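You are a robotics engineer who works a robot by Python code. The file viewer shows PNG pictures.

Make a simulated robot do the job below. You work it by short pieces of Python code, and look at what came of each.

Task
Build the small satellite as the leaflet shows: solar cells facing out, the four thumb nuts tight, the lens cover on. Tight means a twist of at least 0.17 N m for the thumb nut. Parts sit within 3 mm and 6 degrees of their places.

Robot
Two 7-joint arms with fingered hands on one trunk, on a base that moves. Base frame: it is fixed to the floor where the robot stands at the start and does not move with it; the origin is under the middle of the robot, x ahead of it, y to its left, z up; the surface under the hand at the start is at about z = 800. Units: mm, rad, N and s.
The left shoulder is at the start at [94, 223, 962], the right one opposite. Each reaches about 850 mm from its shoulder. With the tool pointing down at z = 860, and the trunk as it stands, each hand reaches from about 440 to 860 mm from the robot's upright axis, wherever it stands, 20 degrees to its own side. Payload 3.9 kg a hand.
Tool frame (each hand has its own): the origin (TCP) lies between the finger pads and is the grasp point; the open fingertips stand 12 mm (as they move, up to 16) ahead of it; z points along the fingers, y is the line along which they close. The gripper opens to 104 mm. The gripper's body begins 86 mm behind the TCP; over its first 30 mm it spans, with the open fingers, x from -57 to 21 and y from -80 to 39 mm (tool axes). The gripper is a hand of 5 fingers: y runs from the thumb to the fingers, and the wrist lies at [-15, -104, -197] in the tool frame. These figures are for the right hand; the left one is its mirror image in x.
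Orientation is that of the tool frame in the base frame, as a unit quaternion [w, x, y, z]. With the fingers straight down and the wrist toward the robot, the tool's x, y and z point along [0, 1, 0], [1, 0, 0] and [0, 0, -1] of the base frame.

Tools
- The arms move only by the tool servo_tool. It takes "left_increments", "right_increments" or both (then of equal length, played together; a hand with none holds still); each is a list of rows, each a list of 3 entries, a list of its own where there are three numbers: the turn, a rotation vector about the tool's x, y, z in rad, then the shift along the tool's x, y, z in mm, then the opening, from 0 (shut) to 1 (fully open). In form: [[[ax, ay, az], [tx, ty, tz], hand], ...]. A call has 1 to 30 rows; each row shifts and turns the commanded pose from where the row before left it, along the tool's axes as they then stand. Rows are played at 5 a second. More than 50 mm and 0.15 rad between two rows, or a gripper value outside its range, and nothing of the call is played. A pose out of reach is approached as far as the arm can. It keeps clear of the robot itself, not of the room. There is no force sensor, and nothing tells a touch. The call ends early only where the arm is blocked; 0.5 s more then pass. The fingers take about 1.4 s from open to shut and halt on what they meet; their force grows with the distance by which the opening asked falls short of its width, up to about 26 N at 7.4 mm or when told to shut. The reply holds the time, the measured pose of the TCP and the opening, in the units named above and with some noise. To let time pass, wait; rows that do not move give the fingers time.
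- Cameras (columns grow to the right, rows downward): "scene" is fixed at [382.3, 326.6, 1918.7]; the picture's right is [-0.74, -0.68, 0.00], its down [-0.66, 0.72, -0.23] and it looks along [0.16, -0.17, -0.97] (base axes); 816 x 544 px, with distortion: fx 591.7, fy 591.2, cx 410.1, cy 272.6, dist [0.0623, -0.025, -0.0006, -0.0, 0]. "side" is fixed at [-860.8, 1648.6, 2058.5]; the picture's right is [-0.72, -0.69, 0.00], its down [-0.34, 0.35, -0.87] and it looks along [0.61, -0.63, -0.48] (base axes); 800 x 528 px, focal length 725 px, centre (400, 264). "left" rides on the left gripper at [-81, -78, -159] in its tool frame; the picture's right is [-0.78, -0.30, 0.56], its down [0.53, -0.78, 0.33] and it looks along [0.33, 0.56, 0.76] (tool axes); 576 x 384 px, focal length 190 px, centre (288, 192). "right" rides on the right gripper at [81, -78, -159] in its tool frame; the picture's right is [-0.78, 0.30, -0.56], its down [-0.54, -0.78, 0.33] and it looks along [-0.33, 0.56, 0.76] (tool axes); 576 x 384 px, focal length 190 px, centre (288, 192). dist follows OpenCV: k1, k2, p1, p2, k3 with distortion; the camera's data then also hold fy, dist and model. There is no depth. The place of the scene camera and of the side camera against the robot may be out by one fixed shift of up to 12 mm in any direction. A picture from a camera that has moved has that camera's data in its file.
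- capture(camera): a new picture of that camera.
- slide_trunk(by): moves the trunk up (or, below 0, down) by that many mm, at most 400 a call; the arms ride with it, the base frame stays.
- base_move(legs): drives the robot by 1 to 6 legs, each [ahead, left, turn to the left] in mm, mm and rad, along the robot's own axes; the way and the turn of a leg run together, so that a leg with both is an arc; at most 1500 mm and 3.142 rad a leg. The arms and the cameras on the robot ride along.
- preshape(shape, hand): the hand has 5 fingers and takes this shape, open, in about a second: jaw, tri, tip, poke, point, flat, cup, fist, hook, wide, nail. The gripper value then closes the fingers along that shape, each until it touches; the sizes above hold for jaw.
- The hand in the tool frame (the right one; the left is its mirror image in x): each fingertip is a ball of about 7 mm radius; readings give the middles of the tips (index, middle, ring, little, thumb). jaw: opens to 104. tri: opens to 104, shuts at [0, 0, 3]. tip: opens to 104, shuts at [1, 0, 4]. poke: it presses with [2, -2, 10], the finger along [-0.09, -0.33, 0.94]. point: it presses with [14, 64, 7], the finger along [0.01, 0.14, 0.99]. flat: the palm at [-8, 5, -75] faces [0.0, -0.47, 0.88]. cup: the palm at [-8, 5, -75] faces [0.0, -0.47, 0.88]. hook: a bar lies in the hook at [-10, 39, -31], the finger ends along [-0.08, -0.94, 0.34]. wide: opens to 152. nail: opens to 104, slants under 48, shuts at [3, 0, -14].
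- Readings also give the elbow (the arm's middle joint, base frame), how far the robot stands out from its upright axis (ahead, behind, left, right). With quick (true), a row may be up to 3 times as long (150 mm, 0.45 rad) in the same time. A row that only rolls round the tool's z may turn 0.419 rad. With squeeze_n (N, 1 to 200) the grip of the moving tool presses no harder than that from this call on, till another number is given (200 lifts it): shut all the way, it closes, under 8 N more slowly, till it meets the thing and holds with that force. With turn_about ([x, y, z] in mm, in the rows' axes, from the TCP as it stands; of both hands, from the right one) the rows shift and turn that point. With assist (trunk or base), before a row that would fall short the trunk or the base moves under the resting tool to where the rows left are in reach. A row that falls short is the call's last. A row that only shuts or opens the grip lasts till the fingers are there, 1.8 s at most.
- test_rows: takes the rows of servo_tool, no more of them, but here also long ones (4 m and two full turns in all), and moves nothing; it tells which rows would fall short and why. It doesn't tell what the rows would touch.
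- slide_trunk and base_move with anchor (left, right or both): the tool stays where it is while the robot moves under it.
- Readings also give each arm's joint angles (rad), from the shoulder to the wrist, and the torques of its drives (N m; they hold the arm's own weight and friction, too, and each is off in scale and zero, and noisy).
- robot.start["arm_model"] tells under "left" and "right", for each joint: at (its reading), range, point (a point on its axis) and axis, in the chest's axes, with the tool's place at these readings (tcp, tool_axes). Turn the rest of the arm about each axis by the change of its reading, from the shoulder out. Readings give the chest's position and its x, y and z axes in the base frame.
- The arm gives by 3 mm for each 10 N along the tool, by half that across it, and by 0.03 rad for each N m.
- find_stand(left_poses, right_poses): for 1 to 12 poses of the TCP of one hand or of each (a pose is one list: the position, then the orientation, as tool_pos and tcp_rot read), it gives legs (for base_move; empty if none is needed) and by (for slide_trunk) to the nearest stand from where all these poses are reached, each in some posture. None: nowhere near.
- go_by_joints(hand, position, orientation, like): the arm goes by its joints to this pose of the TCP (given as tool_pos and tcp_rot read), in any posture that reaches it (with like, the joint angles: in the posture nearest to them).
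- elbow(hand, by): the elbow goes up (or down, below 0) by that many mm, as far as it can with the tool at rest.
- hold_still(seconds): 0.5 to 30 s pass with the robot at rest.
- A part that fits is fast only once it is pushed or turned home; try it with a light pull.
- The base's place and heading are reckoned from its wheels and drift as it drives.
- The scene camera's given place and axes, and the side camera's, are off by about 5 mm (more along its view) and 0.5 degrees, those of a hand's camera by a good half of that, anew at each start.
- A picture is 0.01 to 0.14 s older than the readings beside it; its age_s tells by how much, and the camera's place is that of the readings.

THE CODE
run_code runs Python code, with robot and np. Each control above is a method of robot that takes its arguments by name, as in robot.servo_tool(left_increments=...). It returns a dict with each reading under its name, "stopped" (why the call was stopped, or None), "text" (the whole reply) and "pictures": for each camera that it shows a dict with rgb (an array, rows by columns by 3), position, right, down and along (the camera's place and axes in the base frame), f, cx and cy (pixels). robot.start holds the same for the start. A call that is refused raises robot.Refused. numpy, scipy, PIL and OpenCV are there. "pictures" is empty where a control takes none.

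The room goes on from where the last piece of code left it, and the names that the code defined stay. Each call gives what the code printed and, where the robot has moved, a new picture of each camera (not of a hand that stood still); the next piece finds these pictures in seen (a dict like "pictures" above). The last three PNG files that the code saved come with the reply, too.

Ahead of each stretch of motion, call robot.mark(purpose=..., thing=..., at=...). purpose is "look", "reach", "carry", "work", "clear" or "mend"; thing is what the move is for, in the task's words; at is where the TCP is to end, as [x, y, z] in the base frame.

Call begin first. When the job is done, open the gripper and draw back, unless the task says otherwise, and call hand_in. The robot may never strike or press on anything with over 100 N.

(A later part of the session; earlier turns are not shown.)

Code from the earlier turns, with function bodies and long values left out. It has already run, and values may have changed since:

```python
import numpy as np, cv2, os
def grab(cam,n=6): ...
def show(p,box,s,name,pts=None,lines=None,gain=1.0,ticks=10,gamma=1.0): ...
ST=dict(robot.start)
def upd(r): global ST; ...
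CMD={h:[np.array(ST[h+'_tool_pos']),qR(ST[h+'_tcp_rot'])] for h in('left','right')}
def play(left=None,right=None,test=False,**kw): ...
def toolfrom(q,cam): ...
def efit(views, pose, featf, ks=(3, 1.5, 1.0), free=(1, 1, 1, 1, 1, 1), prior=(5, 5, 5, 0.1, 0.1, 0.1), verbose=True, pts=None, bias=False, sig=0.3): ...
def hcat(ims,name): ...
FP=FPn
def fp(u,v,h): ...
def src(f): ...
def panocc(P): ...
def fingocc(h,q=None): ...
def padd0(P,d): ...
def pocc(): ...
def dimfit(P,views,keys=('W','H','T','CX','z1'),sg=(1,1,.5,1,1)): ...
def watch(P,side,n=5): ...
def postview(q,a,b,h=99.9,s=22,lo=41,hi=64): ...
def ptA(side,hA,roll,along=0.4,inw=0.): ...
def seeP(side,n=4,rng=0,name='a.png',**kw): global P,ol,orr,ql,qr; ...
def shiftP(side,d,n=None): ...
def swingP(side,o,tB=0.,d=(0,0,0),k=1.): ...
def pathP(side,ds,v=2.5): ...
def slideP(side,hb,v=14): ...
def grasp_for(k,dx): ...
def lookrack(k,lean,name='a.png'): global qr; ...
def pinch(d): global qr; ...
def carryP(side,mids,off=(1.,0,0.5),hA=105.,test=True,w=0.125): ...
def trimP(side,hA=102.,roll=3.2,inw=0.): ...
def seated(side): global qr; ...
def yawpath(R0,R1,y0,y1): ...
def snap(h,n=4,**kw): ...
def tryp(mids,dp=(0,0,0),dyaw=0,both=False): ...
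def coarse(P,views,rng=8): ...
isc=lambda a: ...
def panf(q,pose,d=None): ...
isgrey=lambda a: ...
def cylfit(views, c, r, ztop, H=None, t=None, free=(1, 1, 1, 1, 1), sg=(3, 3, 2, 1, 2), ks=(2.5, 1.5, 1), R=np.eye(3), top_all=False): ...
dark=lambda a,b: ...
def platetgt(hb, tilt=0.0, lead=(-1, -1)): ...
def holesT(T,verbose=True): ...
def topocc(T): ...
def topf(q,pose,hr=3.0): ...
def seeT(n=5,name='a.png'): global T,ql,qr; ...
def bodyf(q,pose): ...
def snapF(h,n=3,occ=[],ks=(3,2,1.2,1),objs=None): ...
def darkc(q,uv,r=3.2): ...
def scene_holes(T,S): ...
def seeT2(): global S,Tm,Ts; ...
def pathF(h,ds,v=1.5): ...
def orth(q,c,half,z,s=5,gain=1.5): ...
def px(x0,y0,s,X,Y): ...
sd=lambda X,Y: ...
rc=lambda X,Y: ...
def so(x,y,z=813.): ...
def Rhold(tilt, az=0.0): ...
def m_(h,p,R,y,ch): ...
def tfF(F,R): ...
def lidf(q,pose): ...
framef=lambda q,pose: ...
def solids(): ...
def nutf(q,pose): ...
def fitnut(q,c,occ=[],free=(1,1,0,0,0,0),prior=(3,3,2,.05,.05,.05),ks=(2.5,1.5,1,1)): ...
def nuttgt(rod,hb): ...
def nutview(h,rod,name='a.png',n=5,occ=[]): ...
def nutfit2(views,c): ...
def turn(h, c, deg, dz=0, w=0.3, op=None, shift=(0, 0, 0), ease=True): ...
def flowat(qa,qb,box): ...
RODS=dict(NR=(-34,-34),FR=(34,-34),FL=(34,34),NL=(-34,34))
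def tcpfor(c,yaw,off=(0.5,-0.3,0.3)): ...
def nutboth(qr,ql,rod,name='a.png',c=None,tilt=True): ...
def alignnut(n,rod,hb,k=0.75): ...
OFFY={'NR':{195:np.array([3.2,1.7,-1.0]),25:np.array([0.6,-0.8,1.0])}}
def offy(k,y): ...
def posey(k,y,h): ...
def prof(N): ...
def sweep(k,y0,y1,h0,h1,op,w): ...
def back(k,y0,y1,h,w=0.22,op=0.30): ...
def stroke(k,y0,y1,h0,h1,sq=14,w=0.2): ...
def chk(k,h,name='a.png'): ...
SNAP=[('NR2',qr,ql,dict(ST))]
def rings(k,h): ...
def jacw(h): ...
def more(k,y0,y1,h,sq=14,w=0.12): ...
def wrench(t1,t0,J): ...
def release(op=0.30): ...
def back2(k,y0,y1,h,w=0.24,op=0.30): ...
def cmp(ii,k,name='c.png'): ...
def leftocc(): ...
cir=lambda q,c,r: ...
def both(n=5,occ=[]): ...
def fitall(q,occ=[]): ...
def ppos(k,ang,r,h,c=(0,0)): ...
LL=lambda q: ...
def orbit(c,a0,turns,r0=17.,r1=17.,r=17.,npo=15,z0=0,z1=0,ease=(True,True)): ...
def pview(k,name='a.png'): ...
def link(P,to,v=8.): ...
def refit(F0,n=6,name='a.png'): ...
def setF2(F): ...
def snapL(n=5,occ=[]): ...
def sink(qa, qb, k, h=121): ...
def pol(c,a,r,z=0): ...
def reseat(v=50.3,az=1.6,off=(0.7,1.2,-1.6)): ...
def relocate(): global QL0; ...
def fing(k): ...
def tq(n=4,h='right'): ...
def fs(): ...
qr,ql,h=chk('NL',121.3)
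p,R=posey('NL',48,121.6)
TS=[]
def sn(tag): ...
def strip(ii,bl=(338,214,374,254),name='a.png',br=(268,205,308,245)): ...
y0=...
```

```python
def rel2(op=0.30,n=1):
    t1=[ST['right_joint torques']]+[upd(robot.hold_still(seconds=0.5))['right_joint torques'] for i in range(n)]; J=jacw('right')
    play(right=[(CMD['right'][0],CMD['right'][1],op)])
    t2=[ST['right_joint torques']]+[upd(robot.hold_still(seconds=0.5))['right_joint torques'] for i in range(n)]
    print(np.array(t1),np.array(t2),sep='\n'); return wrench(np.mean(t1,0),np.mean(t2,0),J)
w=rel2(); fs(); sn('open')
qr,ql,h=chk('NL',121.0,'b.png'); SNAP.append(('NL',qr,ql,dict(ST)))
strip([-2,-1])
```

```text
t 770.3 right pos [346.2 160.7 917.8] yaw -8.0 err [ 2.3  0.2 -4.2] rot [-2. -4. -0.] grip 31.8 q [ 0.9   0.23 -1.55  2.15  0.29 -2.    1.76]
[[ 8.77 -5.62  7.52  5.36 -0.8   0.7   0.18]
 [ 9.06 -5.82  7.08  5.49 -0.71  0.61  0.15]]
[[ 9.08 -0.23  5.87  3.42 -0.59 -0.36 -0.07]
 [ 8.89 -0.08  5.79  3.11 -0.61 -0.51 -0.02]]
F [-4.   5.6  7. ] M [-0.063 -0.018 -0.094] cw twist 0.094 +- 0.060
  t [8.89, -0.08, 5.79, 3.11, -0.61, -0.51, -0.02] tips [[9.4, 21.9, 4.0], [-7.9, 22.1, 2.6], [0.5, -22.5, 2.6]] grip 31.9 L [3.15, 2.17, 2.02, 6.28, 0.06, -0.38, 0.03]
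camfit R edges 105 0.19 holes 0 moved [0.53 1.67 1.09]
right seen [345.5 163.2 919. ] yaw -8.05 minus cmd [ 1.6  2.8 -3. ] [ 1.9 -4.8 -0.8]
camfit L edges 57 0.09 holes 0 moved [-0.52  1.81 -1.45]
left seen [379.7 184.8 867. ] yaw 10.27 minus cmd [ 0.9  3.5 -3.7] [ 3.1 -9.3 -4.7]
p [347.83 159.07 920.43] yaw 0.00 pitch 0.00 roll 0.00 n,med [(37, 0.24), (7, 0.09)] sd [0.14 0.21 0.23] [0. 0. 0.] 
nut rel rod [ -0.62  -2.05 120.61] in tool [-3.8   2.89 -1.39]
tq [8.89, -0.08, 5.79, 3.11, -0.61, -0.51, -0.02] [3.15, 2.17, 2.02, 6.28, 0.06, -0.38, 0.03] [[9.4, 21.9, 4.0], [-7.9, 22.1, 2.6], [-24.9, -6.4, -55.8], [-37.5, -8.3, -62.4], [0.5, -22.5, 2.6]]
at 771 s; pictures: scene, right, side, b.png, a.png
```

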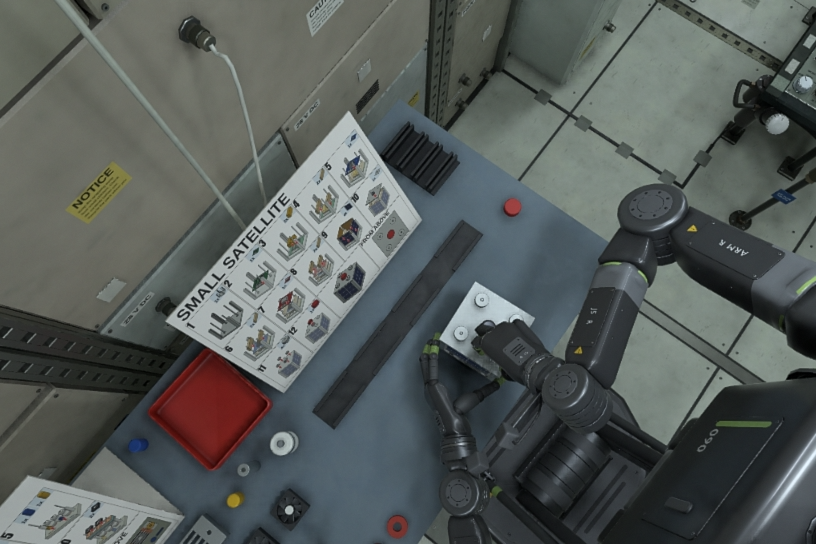

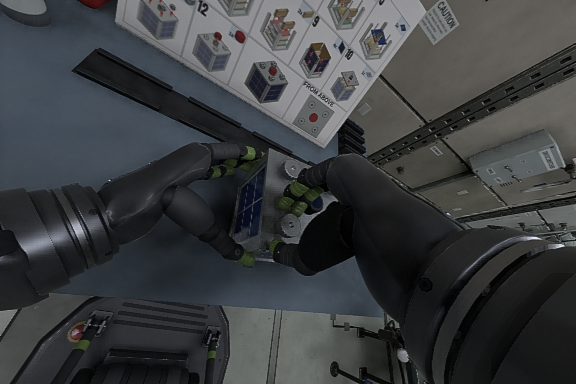

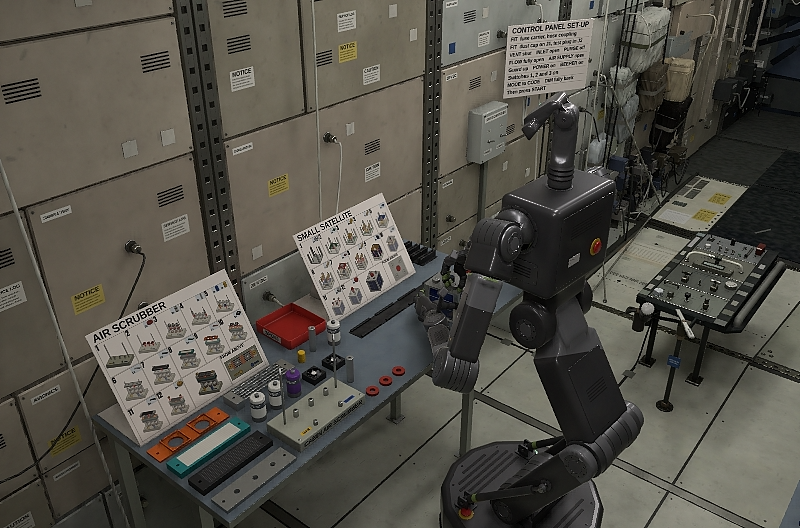

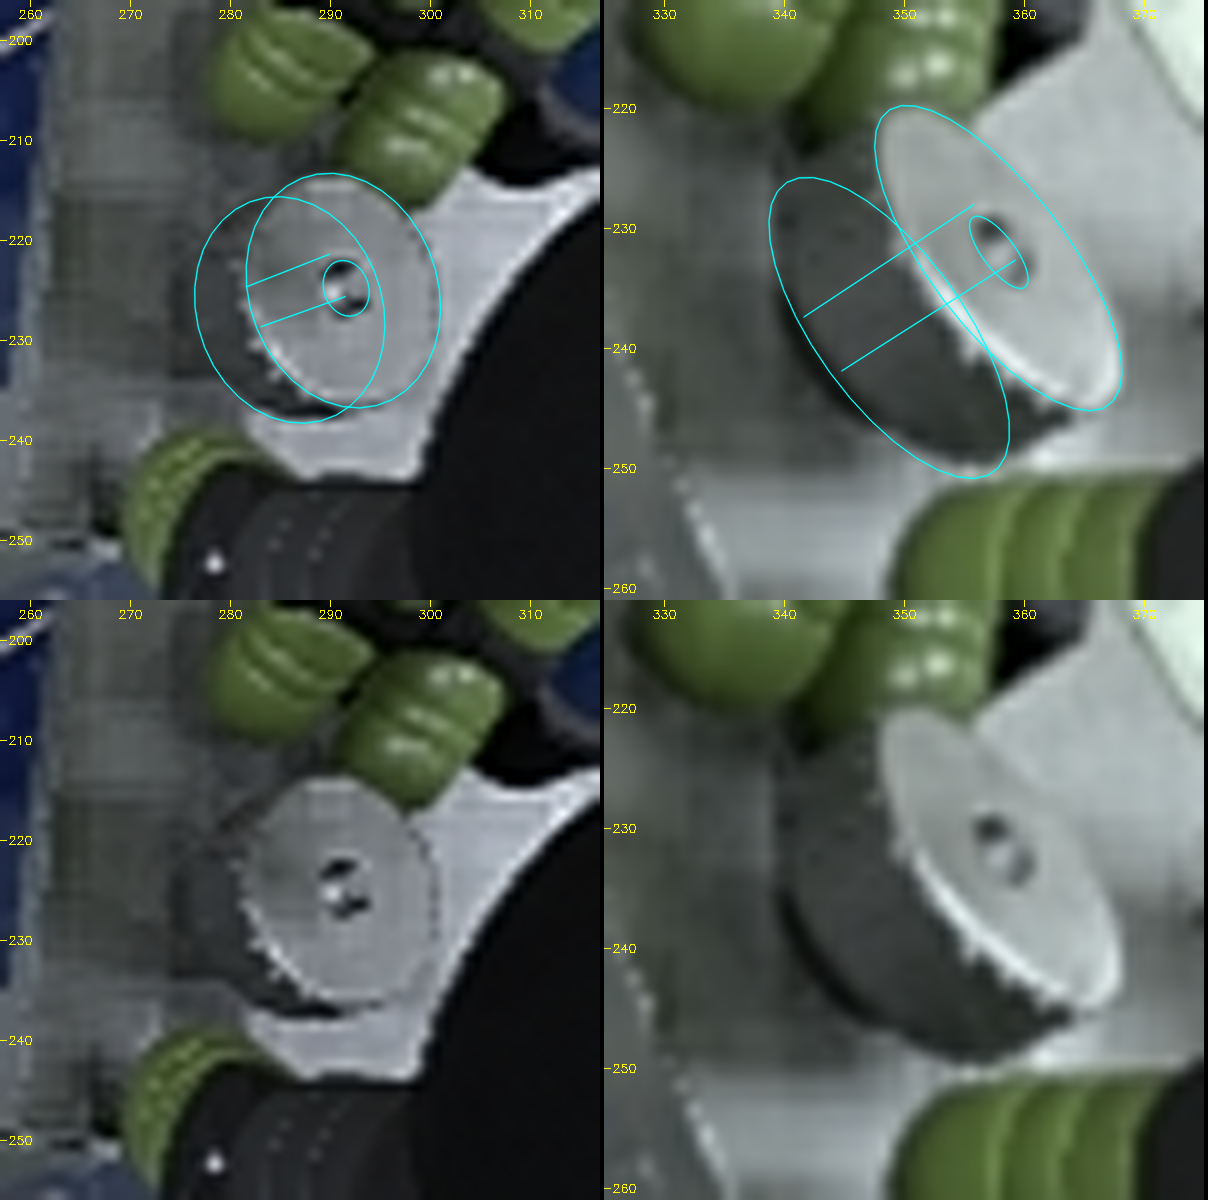

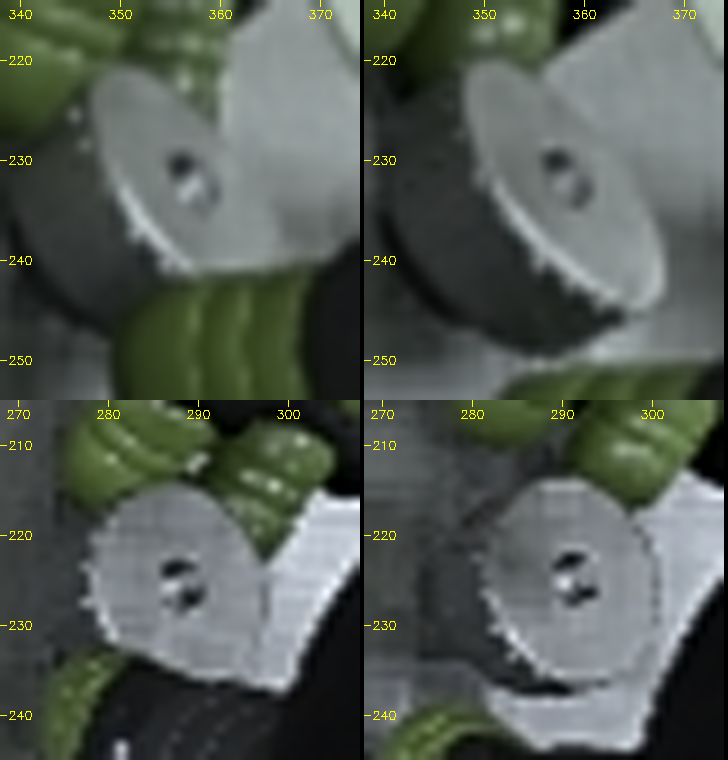

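```python
OFFY['NL']={205:np.array([3.6,1.6,-0.8]),130:np.array([3.2,1.8,-0.6]),48:np.array([2.7,2.4,-0.6]),0:np.array([2.2,3.2,-2.0])}
back2('NL',-8,140,124); fs()
qr,ql,h=chk('NL',121.0); SNAP.append(('NL',qr,ql,dict(ST)))
print((toolfrom(qr,'R')[0]-fp(*RODS['NL'],0))@FP[1])
```

```text
t 774.5 right pos [348.7 156.4 925.4] yaw 139.9 err [ 2.9 -1.9  1. ] rot [ 2.  1. -2.] grip 32.7 q [ 1.38  0.39 -1.75  1.7   1.99 -1.1  -1.32]
  t [12.33, 0.34, 9.41, 1.91, 0.75, 0.13, 0.04] tips [[8.8, 22.9, 4.0], [-8.8, 23.9, 2.6], [0.5, -22.5, 2.6]] grip 32.7 L [4.06, 1.21, 2.66, 7.16, 0.11, -0.5, 0.08]
camfit R edges 218 0.11 holes 0 moved [0.12 0.69 0.15]
right seen [349.4 160.9 926.1] yaw 139.35 minus cmd [3.6 2.6 1.7] [  7.1  -5.3 -11.4]
camfit L edges 97 0.16 holes 0 moved [-0.6   2.15 -0.99]
left seen [379.2 184.5 867.7] yaw 10.16 minus cmd [ 0.4  3.2 -3. ] [-0.4 -7.6 -6.7]
p [346.79 158.55 923.6 ] yaw 0.00 pitch 0.00 roll 0.00 n,med [(40, 0.18), None] sd [0.11 0.7  0.96] [0. 0. 0.] 
nut rel rod [ -1.73  -2.4  123.78] in tool [3.45 0.44 2.49]
tq [12.33, 0.34, 9.41, 1.91, 0.75, 0.13, 0.04] [4.06, 1.21, 2.66, 7.16, 0.11, -0.5, 0.08] [[8.8, 22.9, 4.0], [-8.8, 23.9, 2.6], [-25.7, -7.2, -54.6], [-37.5, -8.3, -62.4], [0.5, -22.5, 2.6]]
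[  1.16502119  -0.5124397  126.30407705]
at 775 s; pictures: scene, right, side, a.png
```

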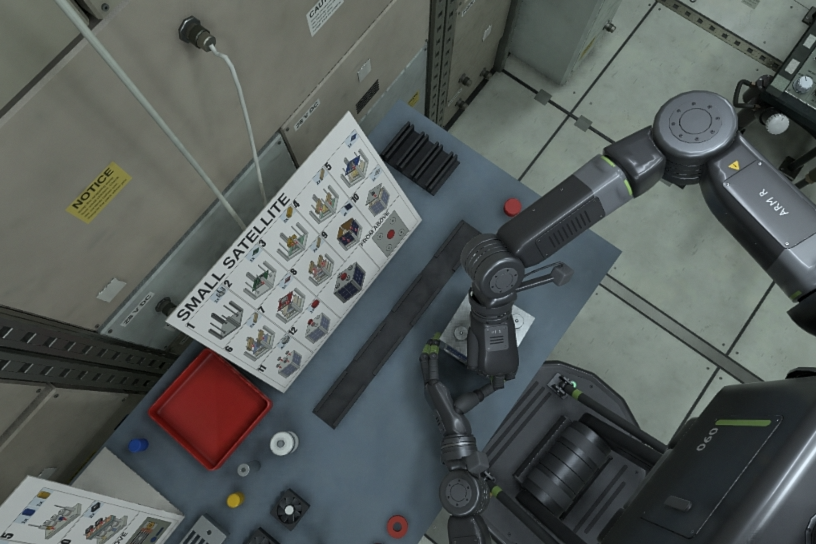

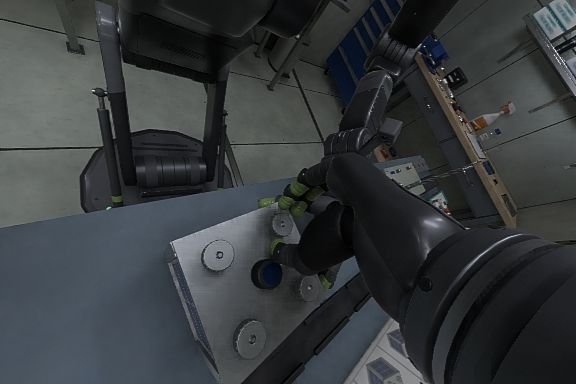

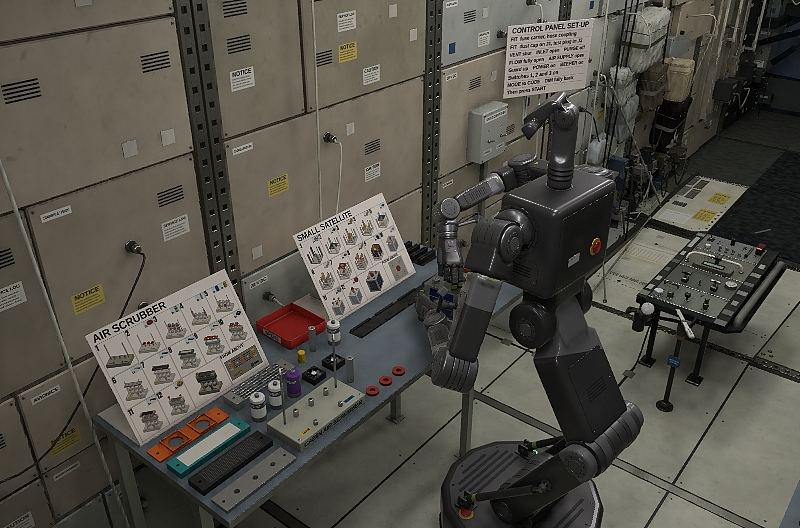

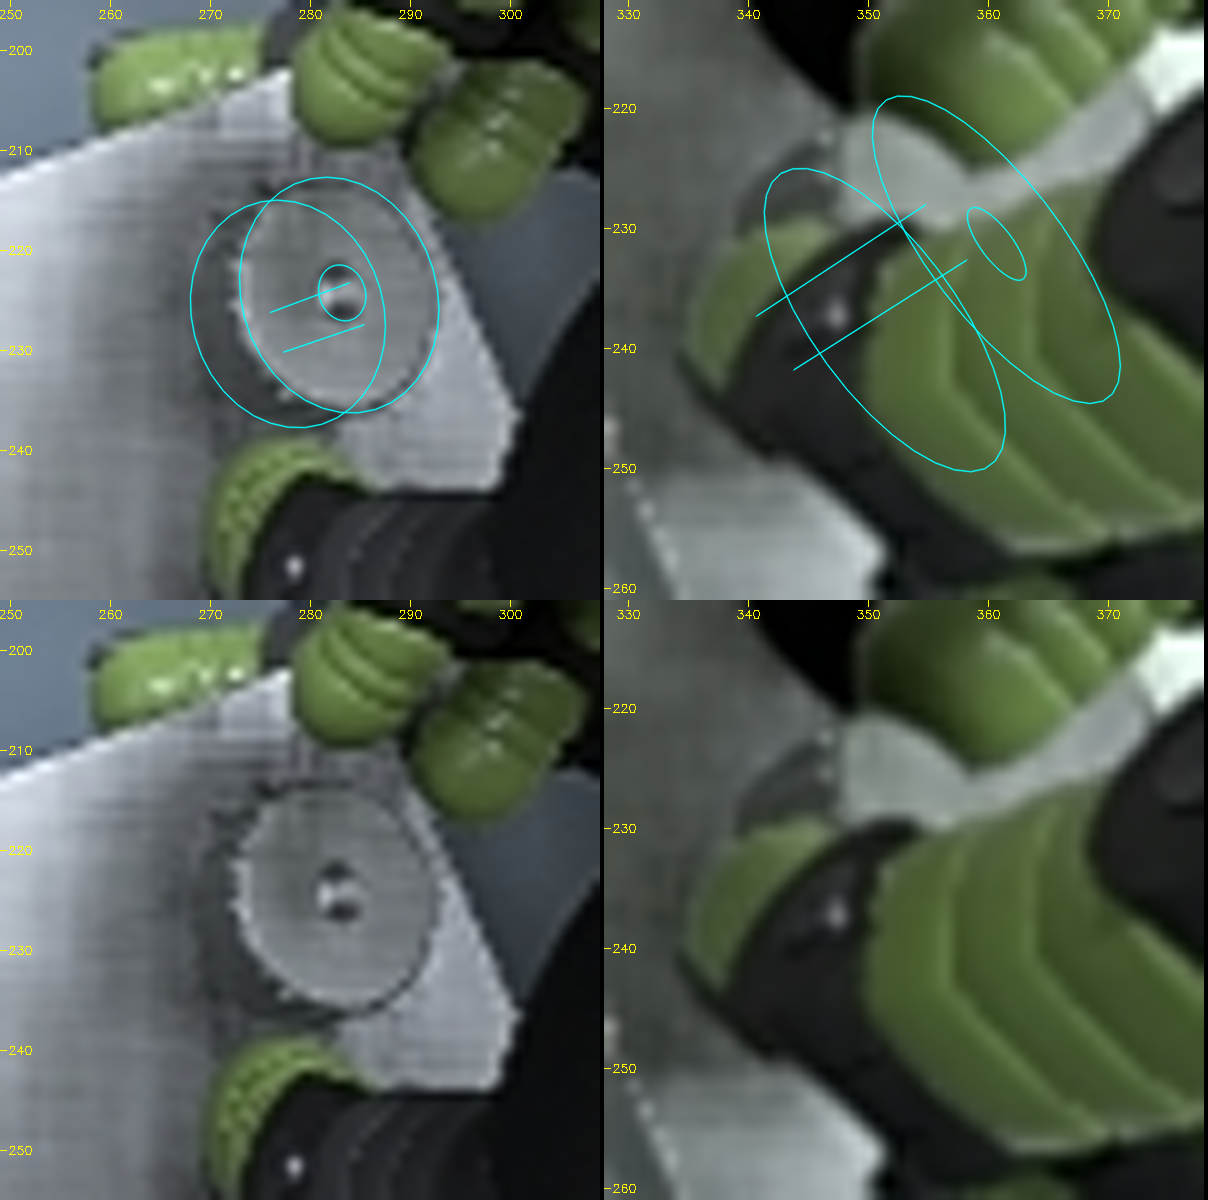

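```python
HN=120.9
def learn(k,y,qr):
    m=efit([(qr,fingocc('right',qr))],(fp(*RODS[k],HN),np.eye(3)),nutf,ks=(2.5,1.5,1,1),free=(1,1,0,0,0,0),verbose=False)
    p,R=toolfrom(qr,'R'); o=p-CMD['right'][0]-(m[0]-fp(*RODS[k],HN))
    print('nut rel rod',((m[0]-fp(*RODS[k],0))@FP[1]).round(2),'in tool',((m[0]-p)@R).round(2),'off',o.round(2),'was',offy(k,y).round(2),'tcp h %.1f'%(p[2]-FP[0][2]))
    OFFY[k]={a:b for a,b in OFFY[k].items() if abs(a-y)>25}; OFFY[k][y]=o
learn('NL',140,qr)
def steps(k,ys,h,y0,lim=0.3):
    for y in ys:
        n=max(2,int(np.ceil(abs(np.radians(y-y0))/0.16+1)))
        play(right=[(*posey(k,y0+(y-y0)*f,h),0.) for f in prof(n)]); fs(); sn(y); y0=y
        T=np.array(ST['right_fingertips'])
        if abs(T[4,0])>2.8 or T[1,0]>-6 or T[0,1]<10 or ST['right_joint torques'][6]>lim: break
    return y0
p,R=posey('NL',140,123.6); i0=len(TS)
play(right=[(p,R,0.3),(p,R,0.)],squeeze_n=22); fs(); sn(140)
y=steps('NL',(120,100,80,60),123.6,140)
strip(range(i0,len(TS)))
```

```text
nut rel rod [ -1.58  -0.25 120.9 ] in tool [1.96 1.98 5.39] off [5.12 3.07 1.68] was [ 3.25  1.77 -0.63] tcp h 126.3
t 776.4 right pos [347.1 155.4 922.2] yaw 139.8 err [ 3.2 -1.6  0.5] rot [ 2.  1. -4.] grip 13.3 q [ 1.37  0.4  -1.75  1.7   1.99 -1.1  -1.32]
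  t [10.55, -2.16, 7.74, 2.66, 0.79, 0.4, 0.05] tips [[10.1, 12.9, 4.0], [-9.5, 12.4, 2.7], [0.0, -15.1, 3.3]] grip 13.3 L [3.69, 1.4, 2.9, 7.31, 0.15, -0.57, 0.12]
t 777.5 right pos [347.1 155.8 922. ] yaw 120.1 err [ 3.1 -1.1 -0.2] rot [-4. -1.  2.] grip 13.3 q [ 1.4   0.49 -1.81  1.84  1.86 -0.86 -0.95]
  t [11.26, -0.55, 8.65, 2.28, 0.59, 0.72, 0.02] tips [[9.4, 13.1, 4.0], [-9.7, 14.5, 2.8], [-2.1, -14.8, 2.8]] grip 13.3 L [4.09, 1.77, 2.38, 7.62, 0.12, -0.62, 0.12]
t 778.9 right pos [346.6 156.2 921.9] yaw 100.0 err [ 2.6 -0.8 -0.8] rot [ 1.  6. -0.] grip 13.3 q [ 1.48  0.54 -1.93  1.98  1.59 -0.62 -0.42]
  t [10.69, -1.19, 9.09, 2.21, 0.33, 0.98, -0.01] tips [[9.4, 13.1, 4.0], [-9.7, 13.0, 2.7], [-2.0, -17.0, 3.2]] grip 13.3 L [3.53, 0.74, 2.67, 7.5, 0.06, -0.52, 0.19]
t 780.1 right pos [346.9 156.3 922.3] yaw 79.9 err [ 2.9 -0.9 -0.9] rot [ 2. -0. -2.] grip 13.3 q [ 1.42  0.59 -1.89  2.11  1.04 -0.67  0.31]
  t [11.22, 0.25, 9.98, 2.41, -0.26, 0.71, 0.01] tips [[8.1, 13.2, 4.0], [-8.4, 14.1, 4.2], [-2.0, -17.0, 3.2]] grip 13.3 L [4.1, 0.99, 2.14, 7.42, 0.13, -0.39, 0.1]
t 781.1 right pos [346.2 156.7 921.4] yaw 60.0 err [ 2.  -0.9 -2.3] rot [-2. -1. -0.] grip 13.2 q [ 1.27  0.59 -1.78  2.2   0.69 -0.93  0.81]
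  t [10.35, -1.07, 9.4, 3.97, -0.6, 0.72, 0.06] tips [[8.1, 13.2, 4.0], [-8.4, 14.1, 4.2], [-0.9, -16.1, 2.4]] grip 13.2 L [3.72, 1.17, 2.55, 7.56, 0.12, -0.45, 0.1]
at 781 s; pictures: scene, right, side, a.png
```

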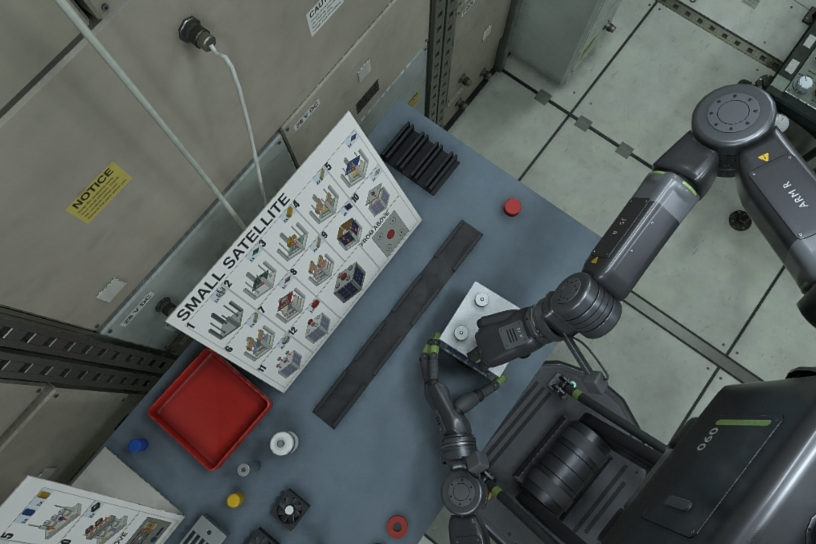

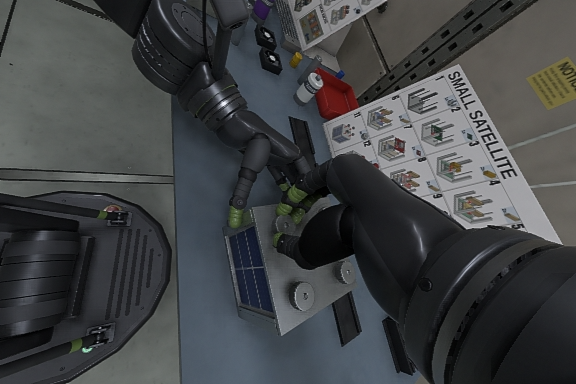

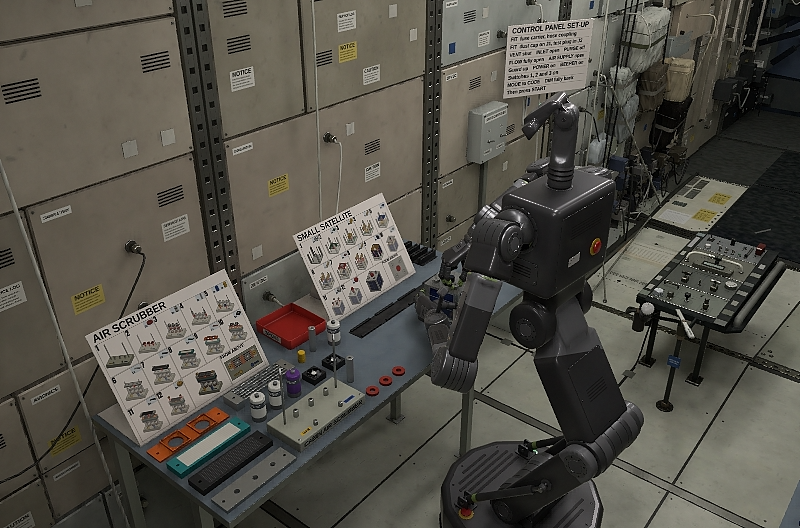

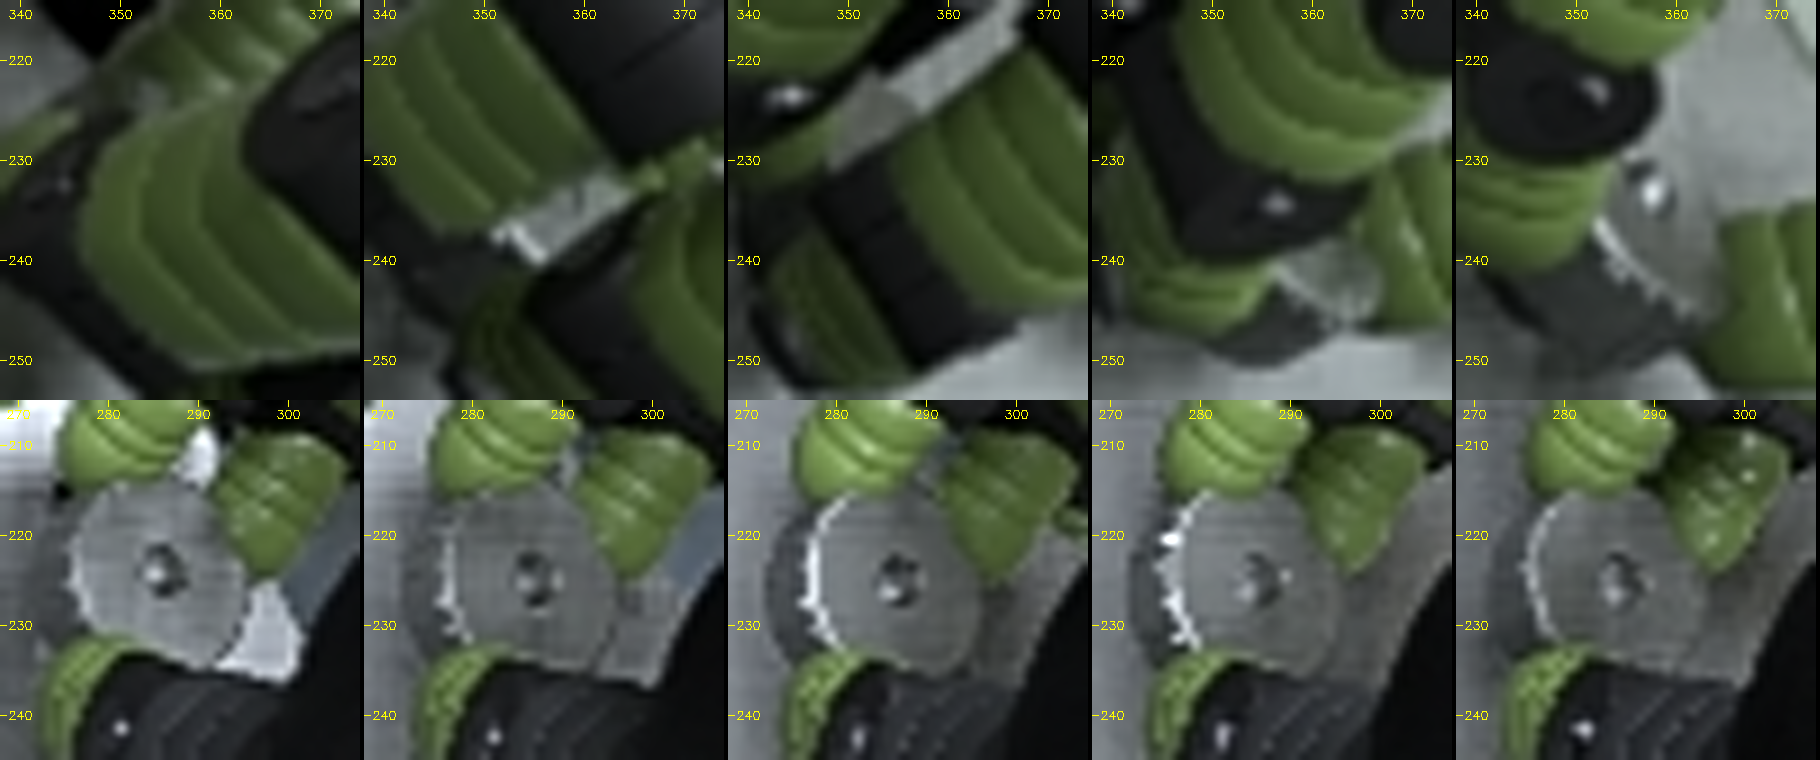

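```python
y=steps('NL',(8,),123.4,60)
w=release()
back2('NL',8,208,123.4); fs()
qr,ql,h=chk('NL',120.9); SNAP.append(('NL',qr,ql,dict(ST))); learn('NL',208,qr)
```

```text
t 782.8 right pos [346.3 156.7 921.8] yaw 8.2 err [ 1.9 -1.5 -3.2] rot [-3. -0.  3.] grip 13.3 q [ 1.04  0.35 -1.64  2.24  0.37 -1.76  1.63]
  t [9.99, -3.24, 9.37, 4.75, -1.43, 0.38, 0.17] tips [[8.5, 13.6, 4.3], [-9.7, 13.8, 4.2], [0.4, -14.8, 2.2]] grip 13.3 L [4.23, 1.88, 2.44, 7.6, 0.11, -0.38, 0.07]
t 784.3 right pos [347.7 157.9 924. ] yaw 8.3 err [ 3.3 -0.3 -1. ] rot [-3. -3.  5.] grip 30.3 q [ 1.04  0.34 -1.64  2.24  0.37 -1.77  1.63]
[9.99, -3.24, 9.37, 4.75, -1.43, 0.38, 0.17] [9.33, -0.34, 6.91, 3.68, -0.82, -0.03, 0.02]
F [-0.8  2.2  6.3] M [-0.053 -0.006 -0.078] cw twist 0.078 +- 0.059
t 788.9 right pos [348.2 159.5 923.1] yaw -152.3 err [ 2.3 -0.5 -0.9] rot [-2. -8. -5.] grip 30.3 q [ 1.44  0.03 -1.84  1.43  1.98 -1.68 -2.24]
  t [12.78, -1.45, 8.35, 0.34, 0.65, -0.38, -0.03] tips [[9.3, 22.9, 3.7], [-8.4, 22.9, 3.8], [-0.1, -24.5, 2.6]] grip 30.3 L [2.94, 2.27, 2.34, 6.1, 0.06, -0.21, 0.04]
camfit R edges 227 0.13 holes 0 moved [-0.53  2.04  2.96]
right seen [348.9 163.8 924.1] yaw -152.82 minus cmd [3.  3.8 0.1] [ -2.4  -9.8 -14.3]
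camfit L edges 53 0.14 holes 0 moved [-0.29  0.45 -2.56]
left seen [380.1 183.5 866. ] yaw 10.25 minus cmd [ 1.3  2.2 -4.7] [  3.7 -10.8  -5.1]
p [346.56 160.29 920.2 ] yaw 0.00 pitch 0.00 roll 0.00 n,med [(39, 0.24), (4, 0.09)] sd [0.12 0.09 0.12] [0. 0. 0.] 
nut rel rod [ -1.69  -0.65 120.38] in tool [2.06 3.73 3.91]
tq [12.78, -1.45, 8.35, 0.34, 0.65, -0.38, -0.03] [2.94, 2.27, 2.34, 6.1, 0.06, -0.21, 0.04] [[9.3, 22.9, 3.7], [-8.4, 22.9, 3.8], [-25.1, -7.2, -55.1], [-36.4, -8.2, -62.0], [-0.1, -24.5, 2.6]]
nut rel rod [ -1.41  -0.81 120.9 ] in tool [2.3  3.51 3.4 ] off [4.26 4.86 0.11] was [ 3.6  1.6 -0.8] tcp h 124.3
at 789 s; pictures: scene, right, side, a.png
```

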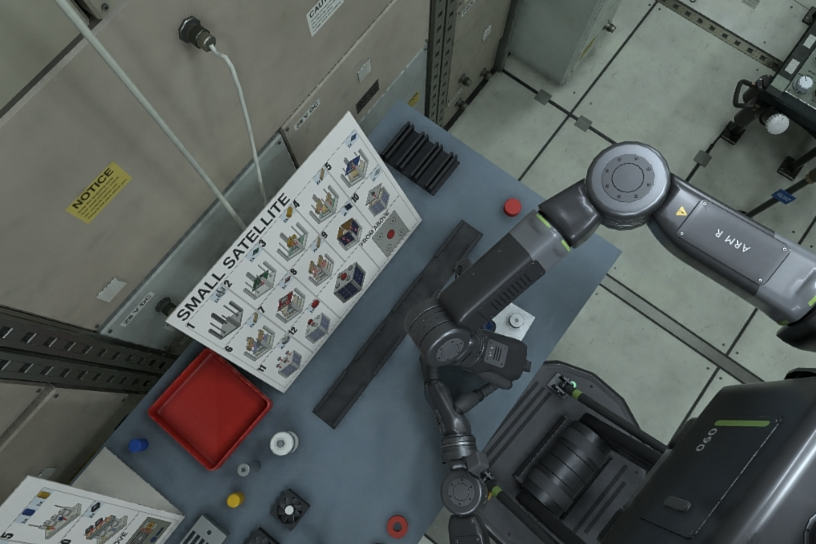

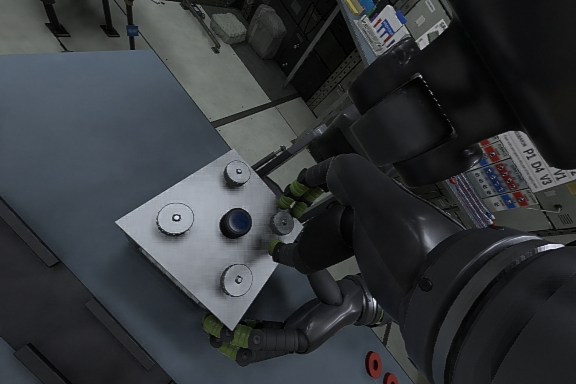

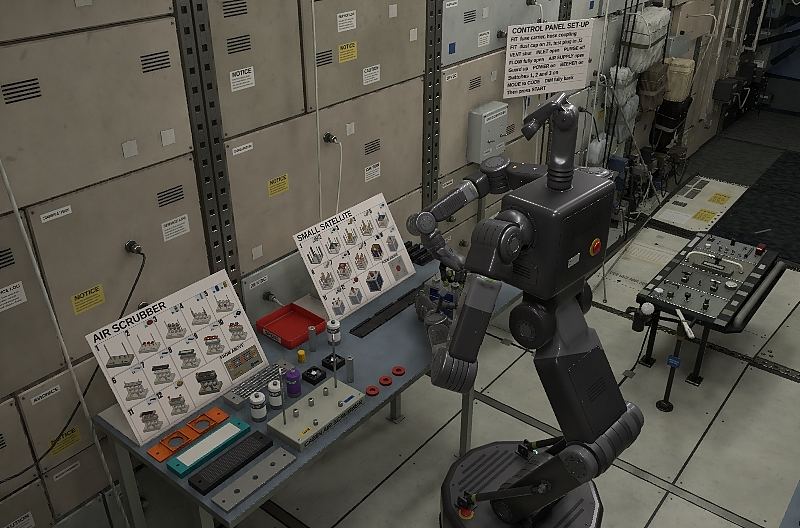

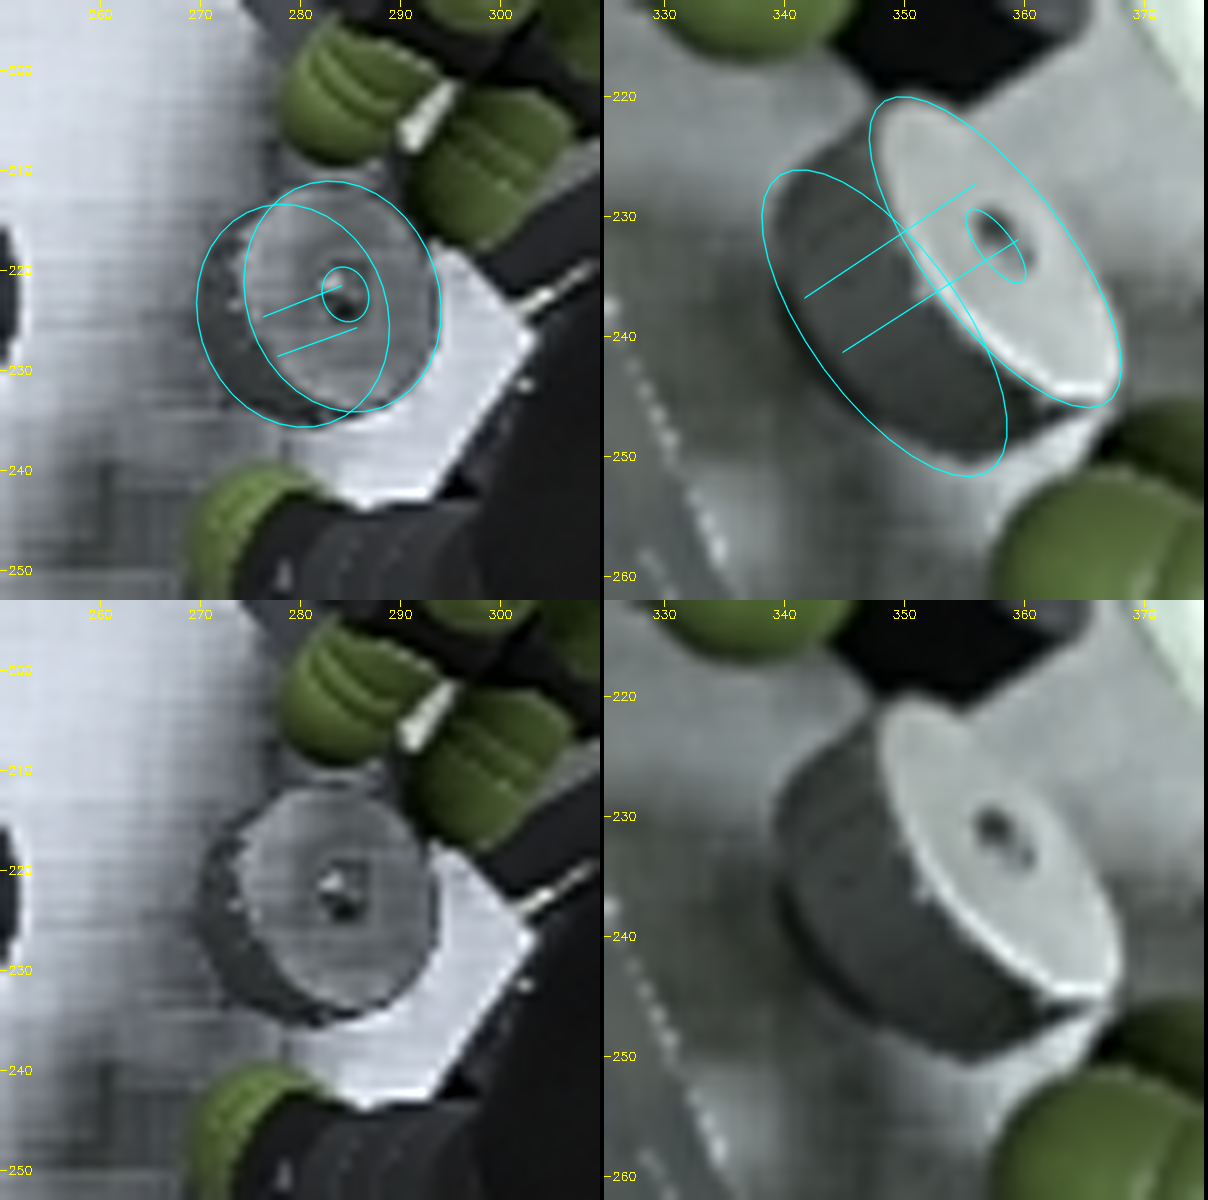

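```python
OFFY['NL'][208]=np.array([4.2,4.0,0.0])
p,R=posey('NL',208,123.0); i0=len(TS)
play(right=[(p,R,0.3),(p,R,0.)],squeeze_n=22); fs(); sn(208)
y=steps('NL',(180,152,124,96,68,40,12),123.0,208,lim=0.25)
strip(range(max(i0,len(TS)-5),len(TS)))
```

```text
t 790.7 right pos [349.5 157.6 921.6] yaw -152.1 err [ 4.2  0.  -1.2] rot [-2. -8. -2.] grip 14.5 q [ 1.45  0.03 -1.86  1.44  2.   -1.66 -2.24]
  t [13.24, -0.86, 8.34, 0.61, 0.44, -0.44, 0.06] tips [[9.1, 14.5, 3.8], [-9.0, 13.5, 4.1], [-1.4, -16.3, 2.6]] grip 14.5 L [3.33, 1.94, 2.23, 5.96, 0.06, -0.2, 0.04]
t 792.3 right pos [349.8 157.7 921.1] yaw 179.7 err [ 4.9  0.4 -1. ] rot [-3. -3. -6.] grip 13.6 q [ 1.43  0.17 -1.82  1.49  2.08 -1.47 -1.9 ]
  t [12.91, -0.78, 7.54, 1.04, 0.7, -0.37, 0.09] tips [[9.0, 14.0, 2.9], [-9.2, 13.6, 3.4], [-2.6, -15.0, 2.7]] grip 13.6 L [3.44, 2.2, 2.4, 5.91, 0.12, 0.03, 0.05]
t 793.6 right pos [348.3 157.1 920.1] yaw 152.0 err [ 4.   0.1 -1.3] rot [0. 0. 0.] grip 12.0 q [ 1.41  0.32 -1.8   1.62  2.07 -1.19 -1.53]
  t [11.38, 0.75, 7.99, 2.59, 1.12, -0.41, 0.21] tips [[9.1, 12.9, 4.1], [-8.6, 11.5, 3.0], [-1.6, -13.1, 2.3]] grip 12.0 L [3.01, 2.19, 2.86, 6.11, 0.04, 0.14, 0.01]
t 795.1 right pos [347.4 155.9 920.2] yaw 124.0 err [ 3.4 -1.  -1.3] rot [-1. -4. -1.] grip 12.1 q [ 1.44  0.46 -1.86  1.81  1.94 -0.86 -1.06]
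  t [12.27, -0.27, 10.5, 2.7, 1.25, 0.28, 0.1] tips [[8.5, 11.6, 3.0], [-8.6, 11.5, 3.0], [-5.7, -12.2, 0.7]] grip 12.1 L [4.41, 1.48, 3.34, 7.69, 0.11, -0.26, 0.12]
at 795 s; pictures: scene, right, side, a.png
```

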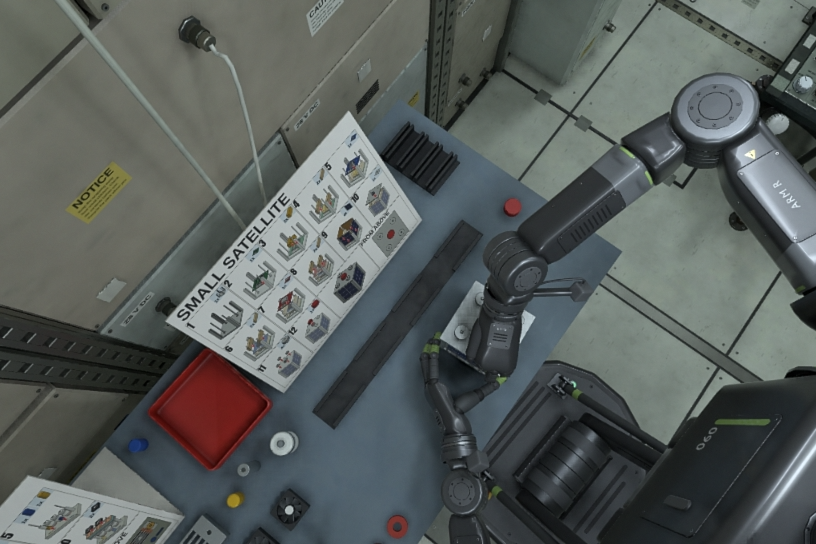

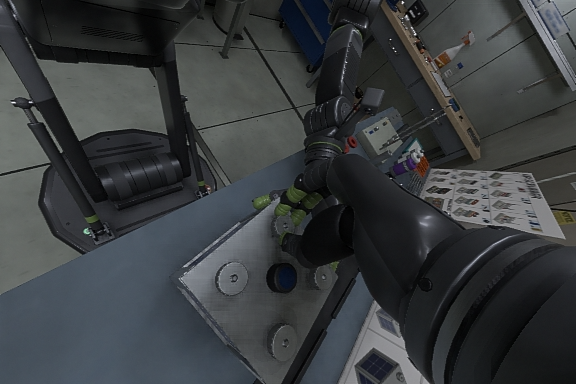

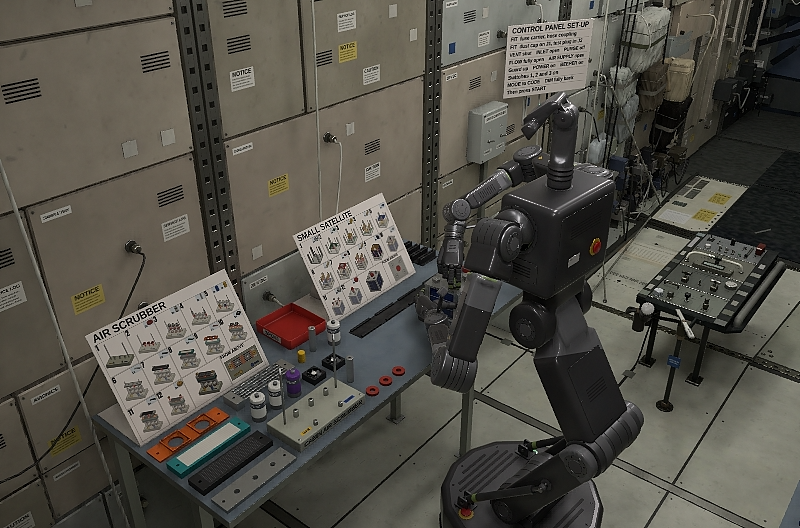

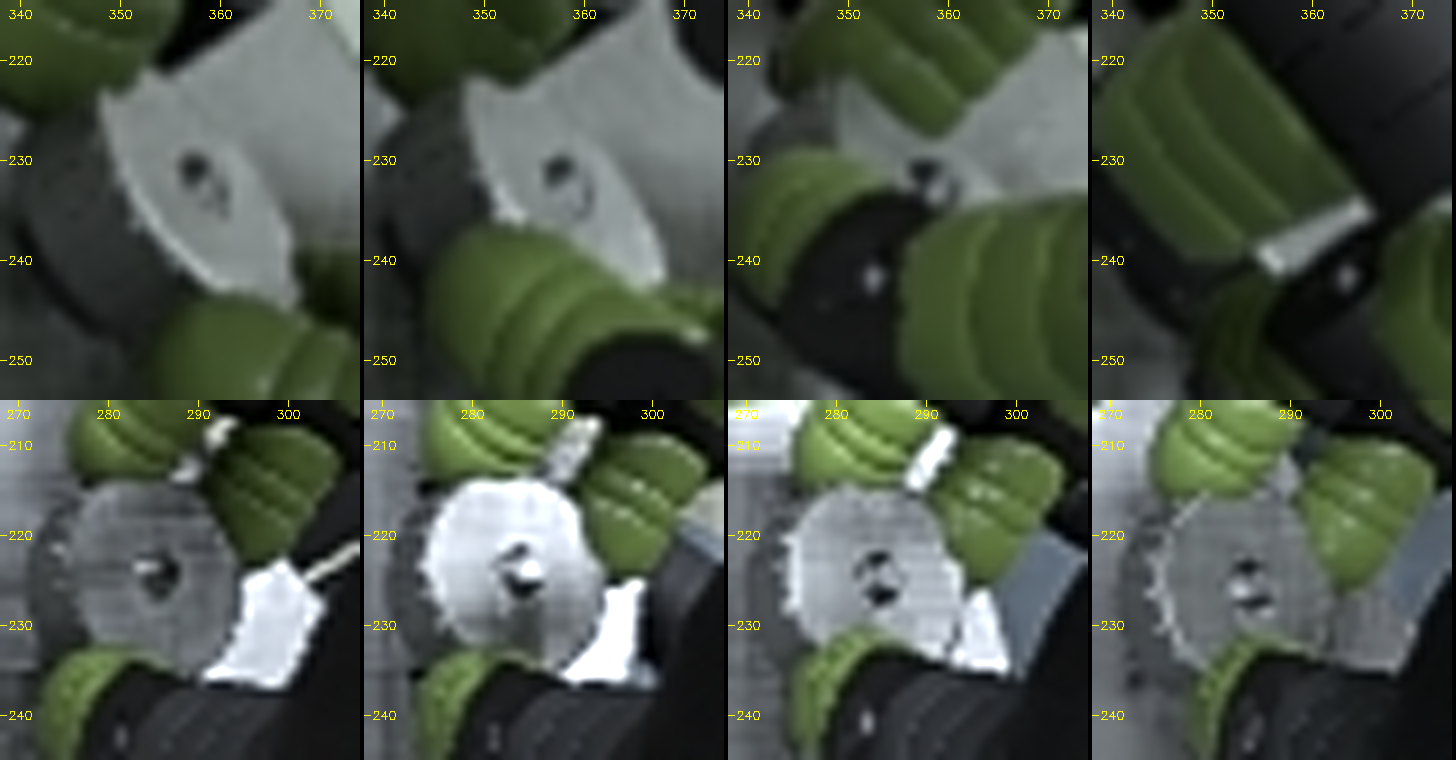

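```python
w=rel2(); fs(); sn('open')
qr=snapF('right',6,leftocc()); learn('NL',124,qr)
print(jacw('right').round(3))
```

```text
t 798.0 right pos [346.4 154.6 920.4] yaw 124.0 err [ 2.4 -2.3 -1.1] rot [-1. -4. -1.] grip 30.5 q [ 1.44  0.46 -1.86  1.82  1.94 -0.85 -1.05]
[[12.27 -0.27 10.5   2.7   1.25  0.28  0.1 ]
 [11.94 -1.27 10.12  3.05  1.36  0.25  0.14]]
[[11.44 -0.61  9.26  1.26  0.58  0.24 -0.02]
 [12.03 -0.31  9.09  1.44  0.52  0.33  0.  ]]
F [-2.4  0.   4.4] M [ 0.019 -0.002 -0.018] cw twist 0.018 +- 0.060
  t [12.03, -0.31, 9.09, 1.44, 0.52, 0.33, 0.0] tips [[8.9, 21.9, 3.4], [-7.6, 22.6, 4.0], [-0.5, -23.0, 3.0]] grip 30.5 L [4.36, 1.78, 3.38, 7.93, 0.11, -0.25, 0.11]
camfit R edges 179 0.09 holes 0 moved [-1.04 -1.58  0.03]
right seen [348.9 154.3 920.6] yaw 123.15 minus cmd [ 5.  -2.6 -0.9] [ -0.5 -10.3 -14.9]
nut rel rod [  0.61   1.73 120.9 ] in tool [-4.38  7.53 -0.09] off [ 4.62 -4.42 -0.9 ] was [4.7  2.95 1.28] tcp h 120.8
[[ 0.338  0.228  0.176 -0.409 -0.162  0.1   -0.036]
 [ 0.001 -0.338  0.265  0.072  0.053  0.194 -0.01 ]
 [ 0.298 -0.03   0.336  0.09   0.078  0.042  0.009]
 [ 0.003 -0.129  0.889  0.25   0.161  0.8   -0.33 ]
 [-1.     0.    -0.444  0.256  0.94  -0.302  0.5  ]
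 [-0.001 -0.992 -0.116  0.934 -0.301 -0.518 -0.801]]
at 798 s; pictures: scene, right, side
```

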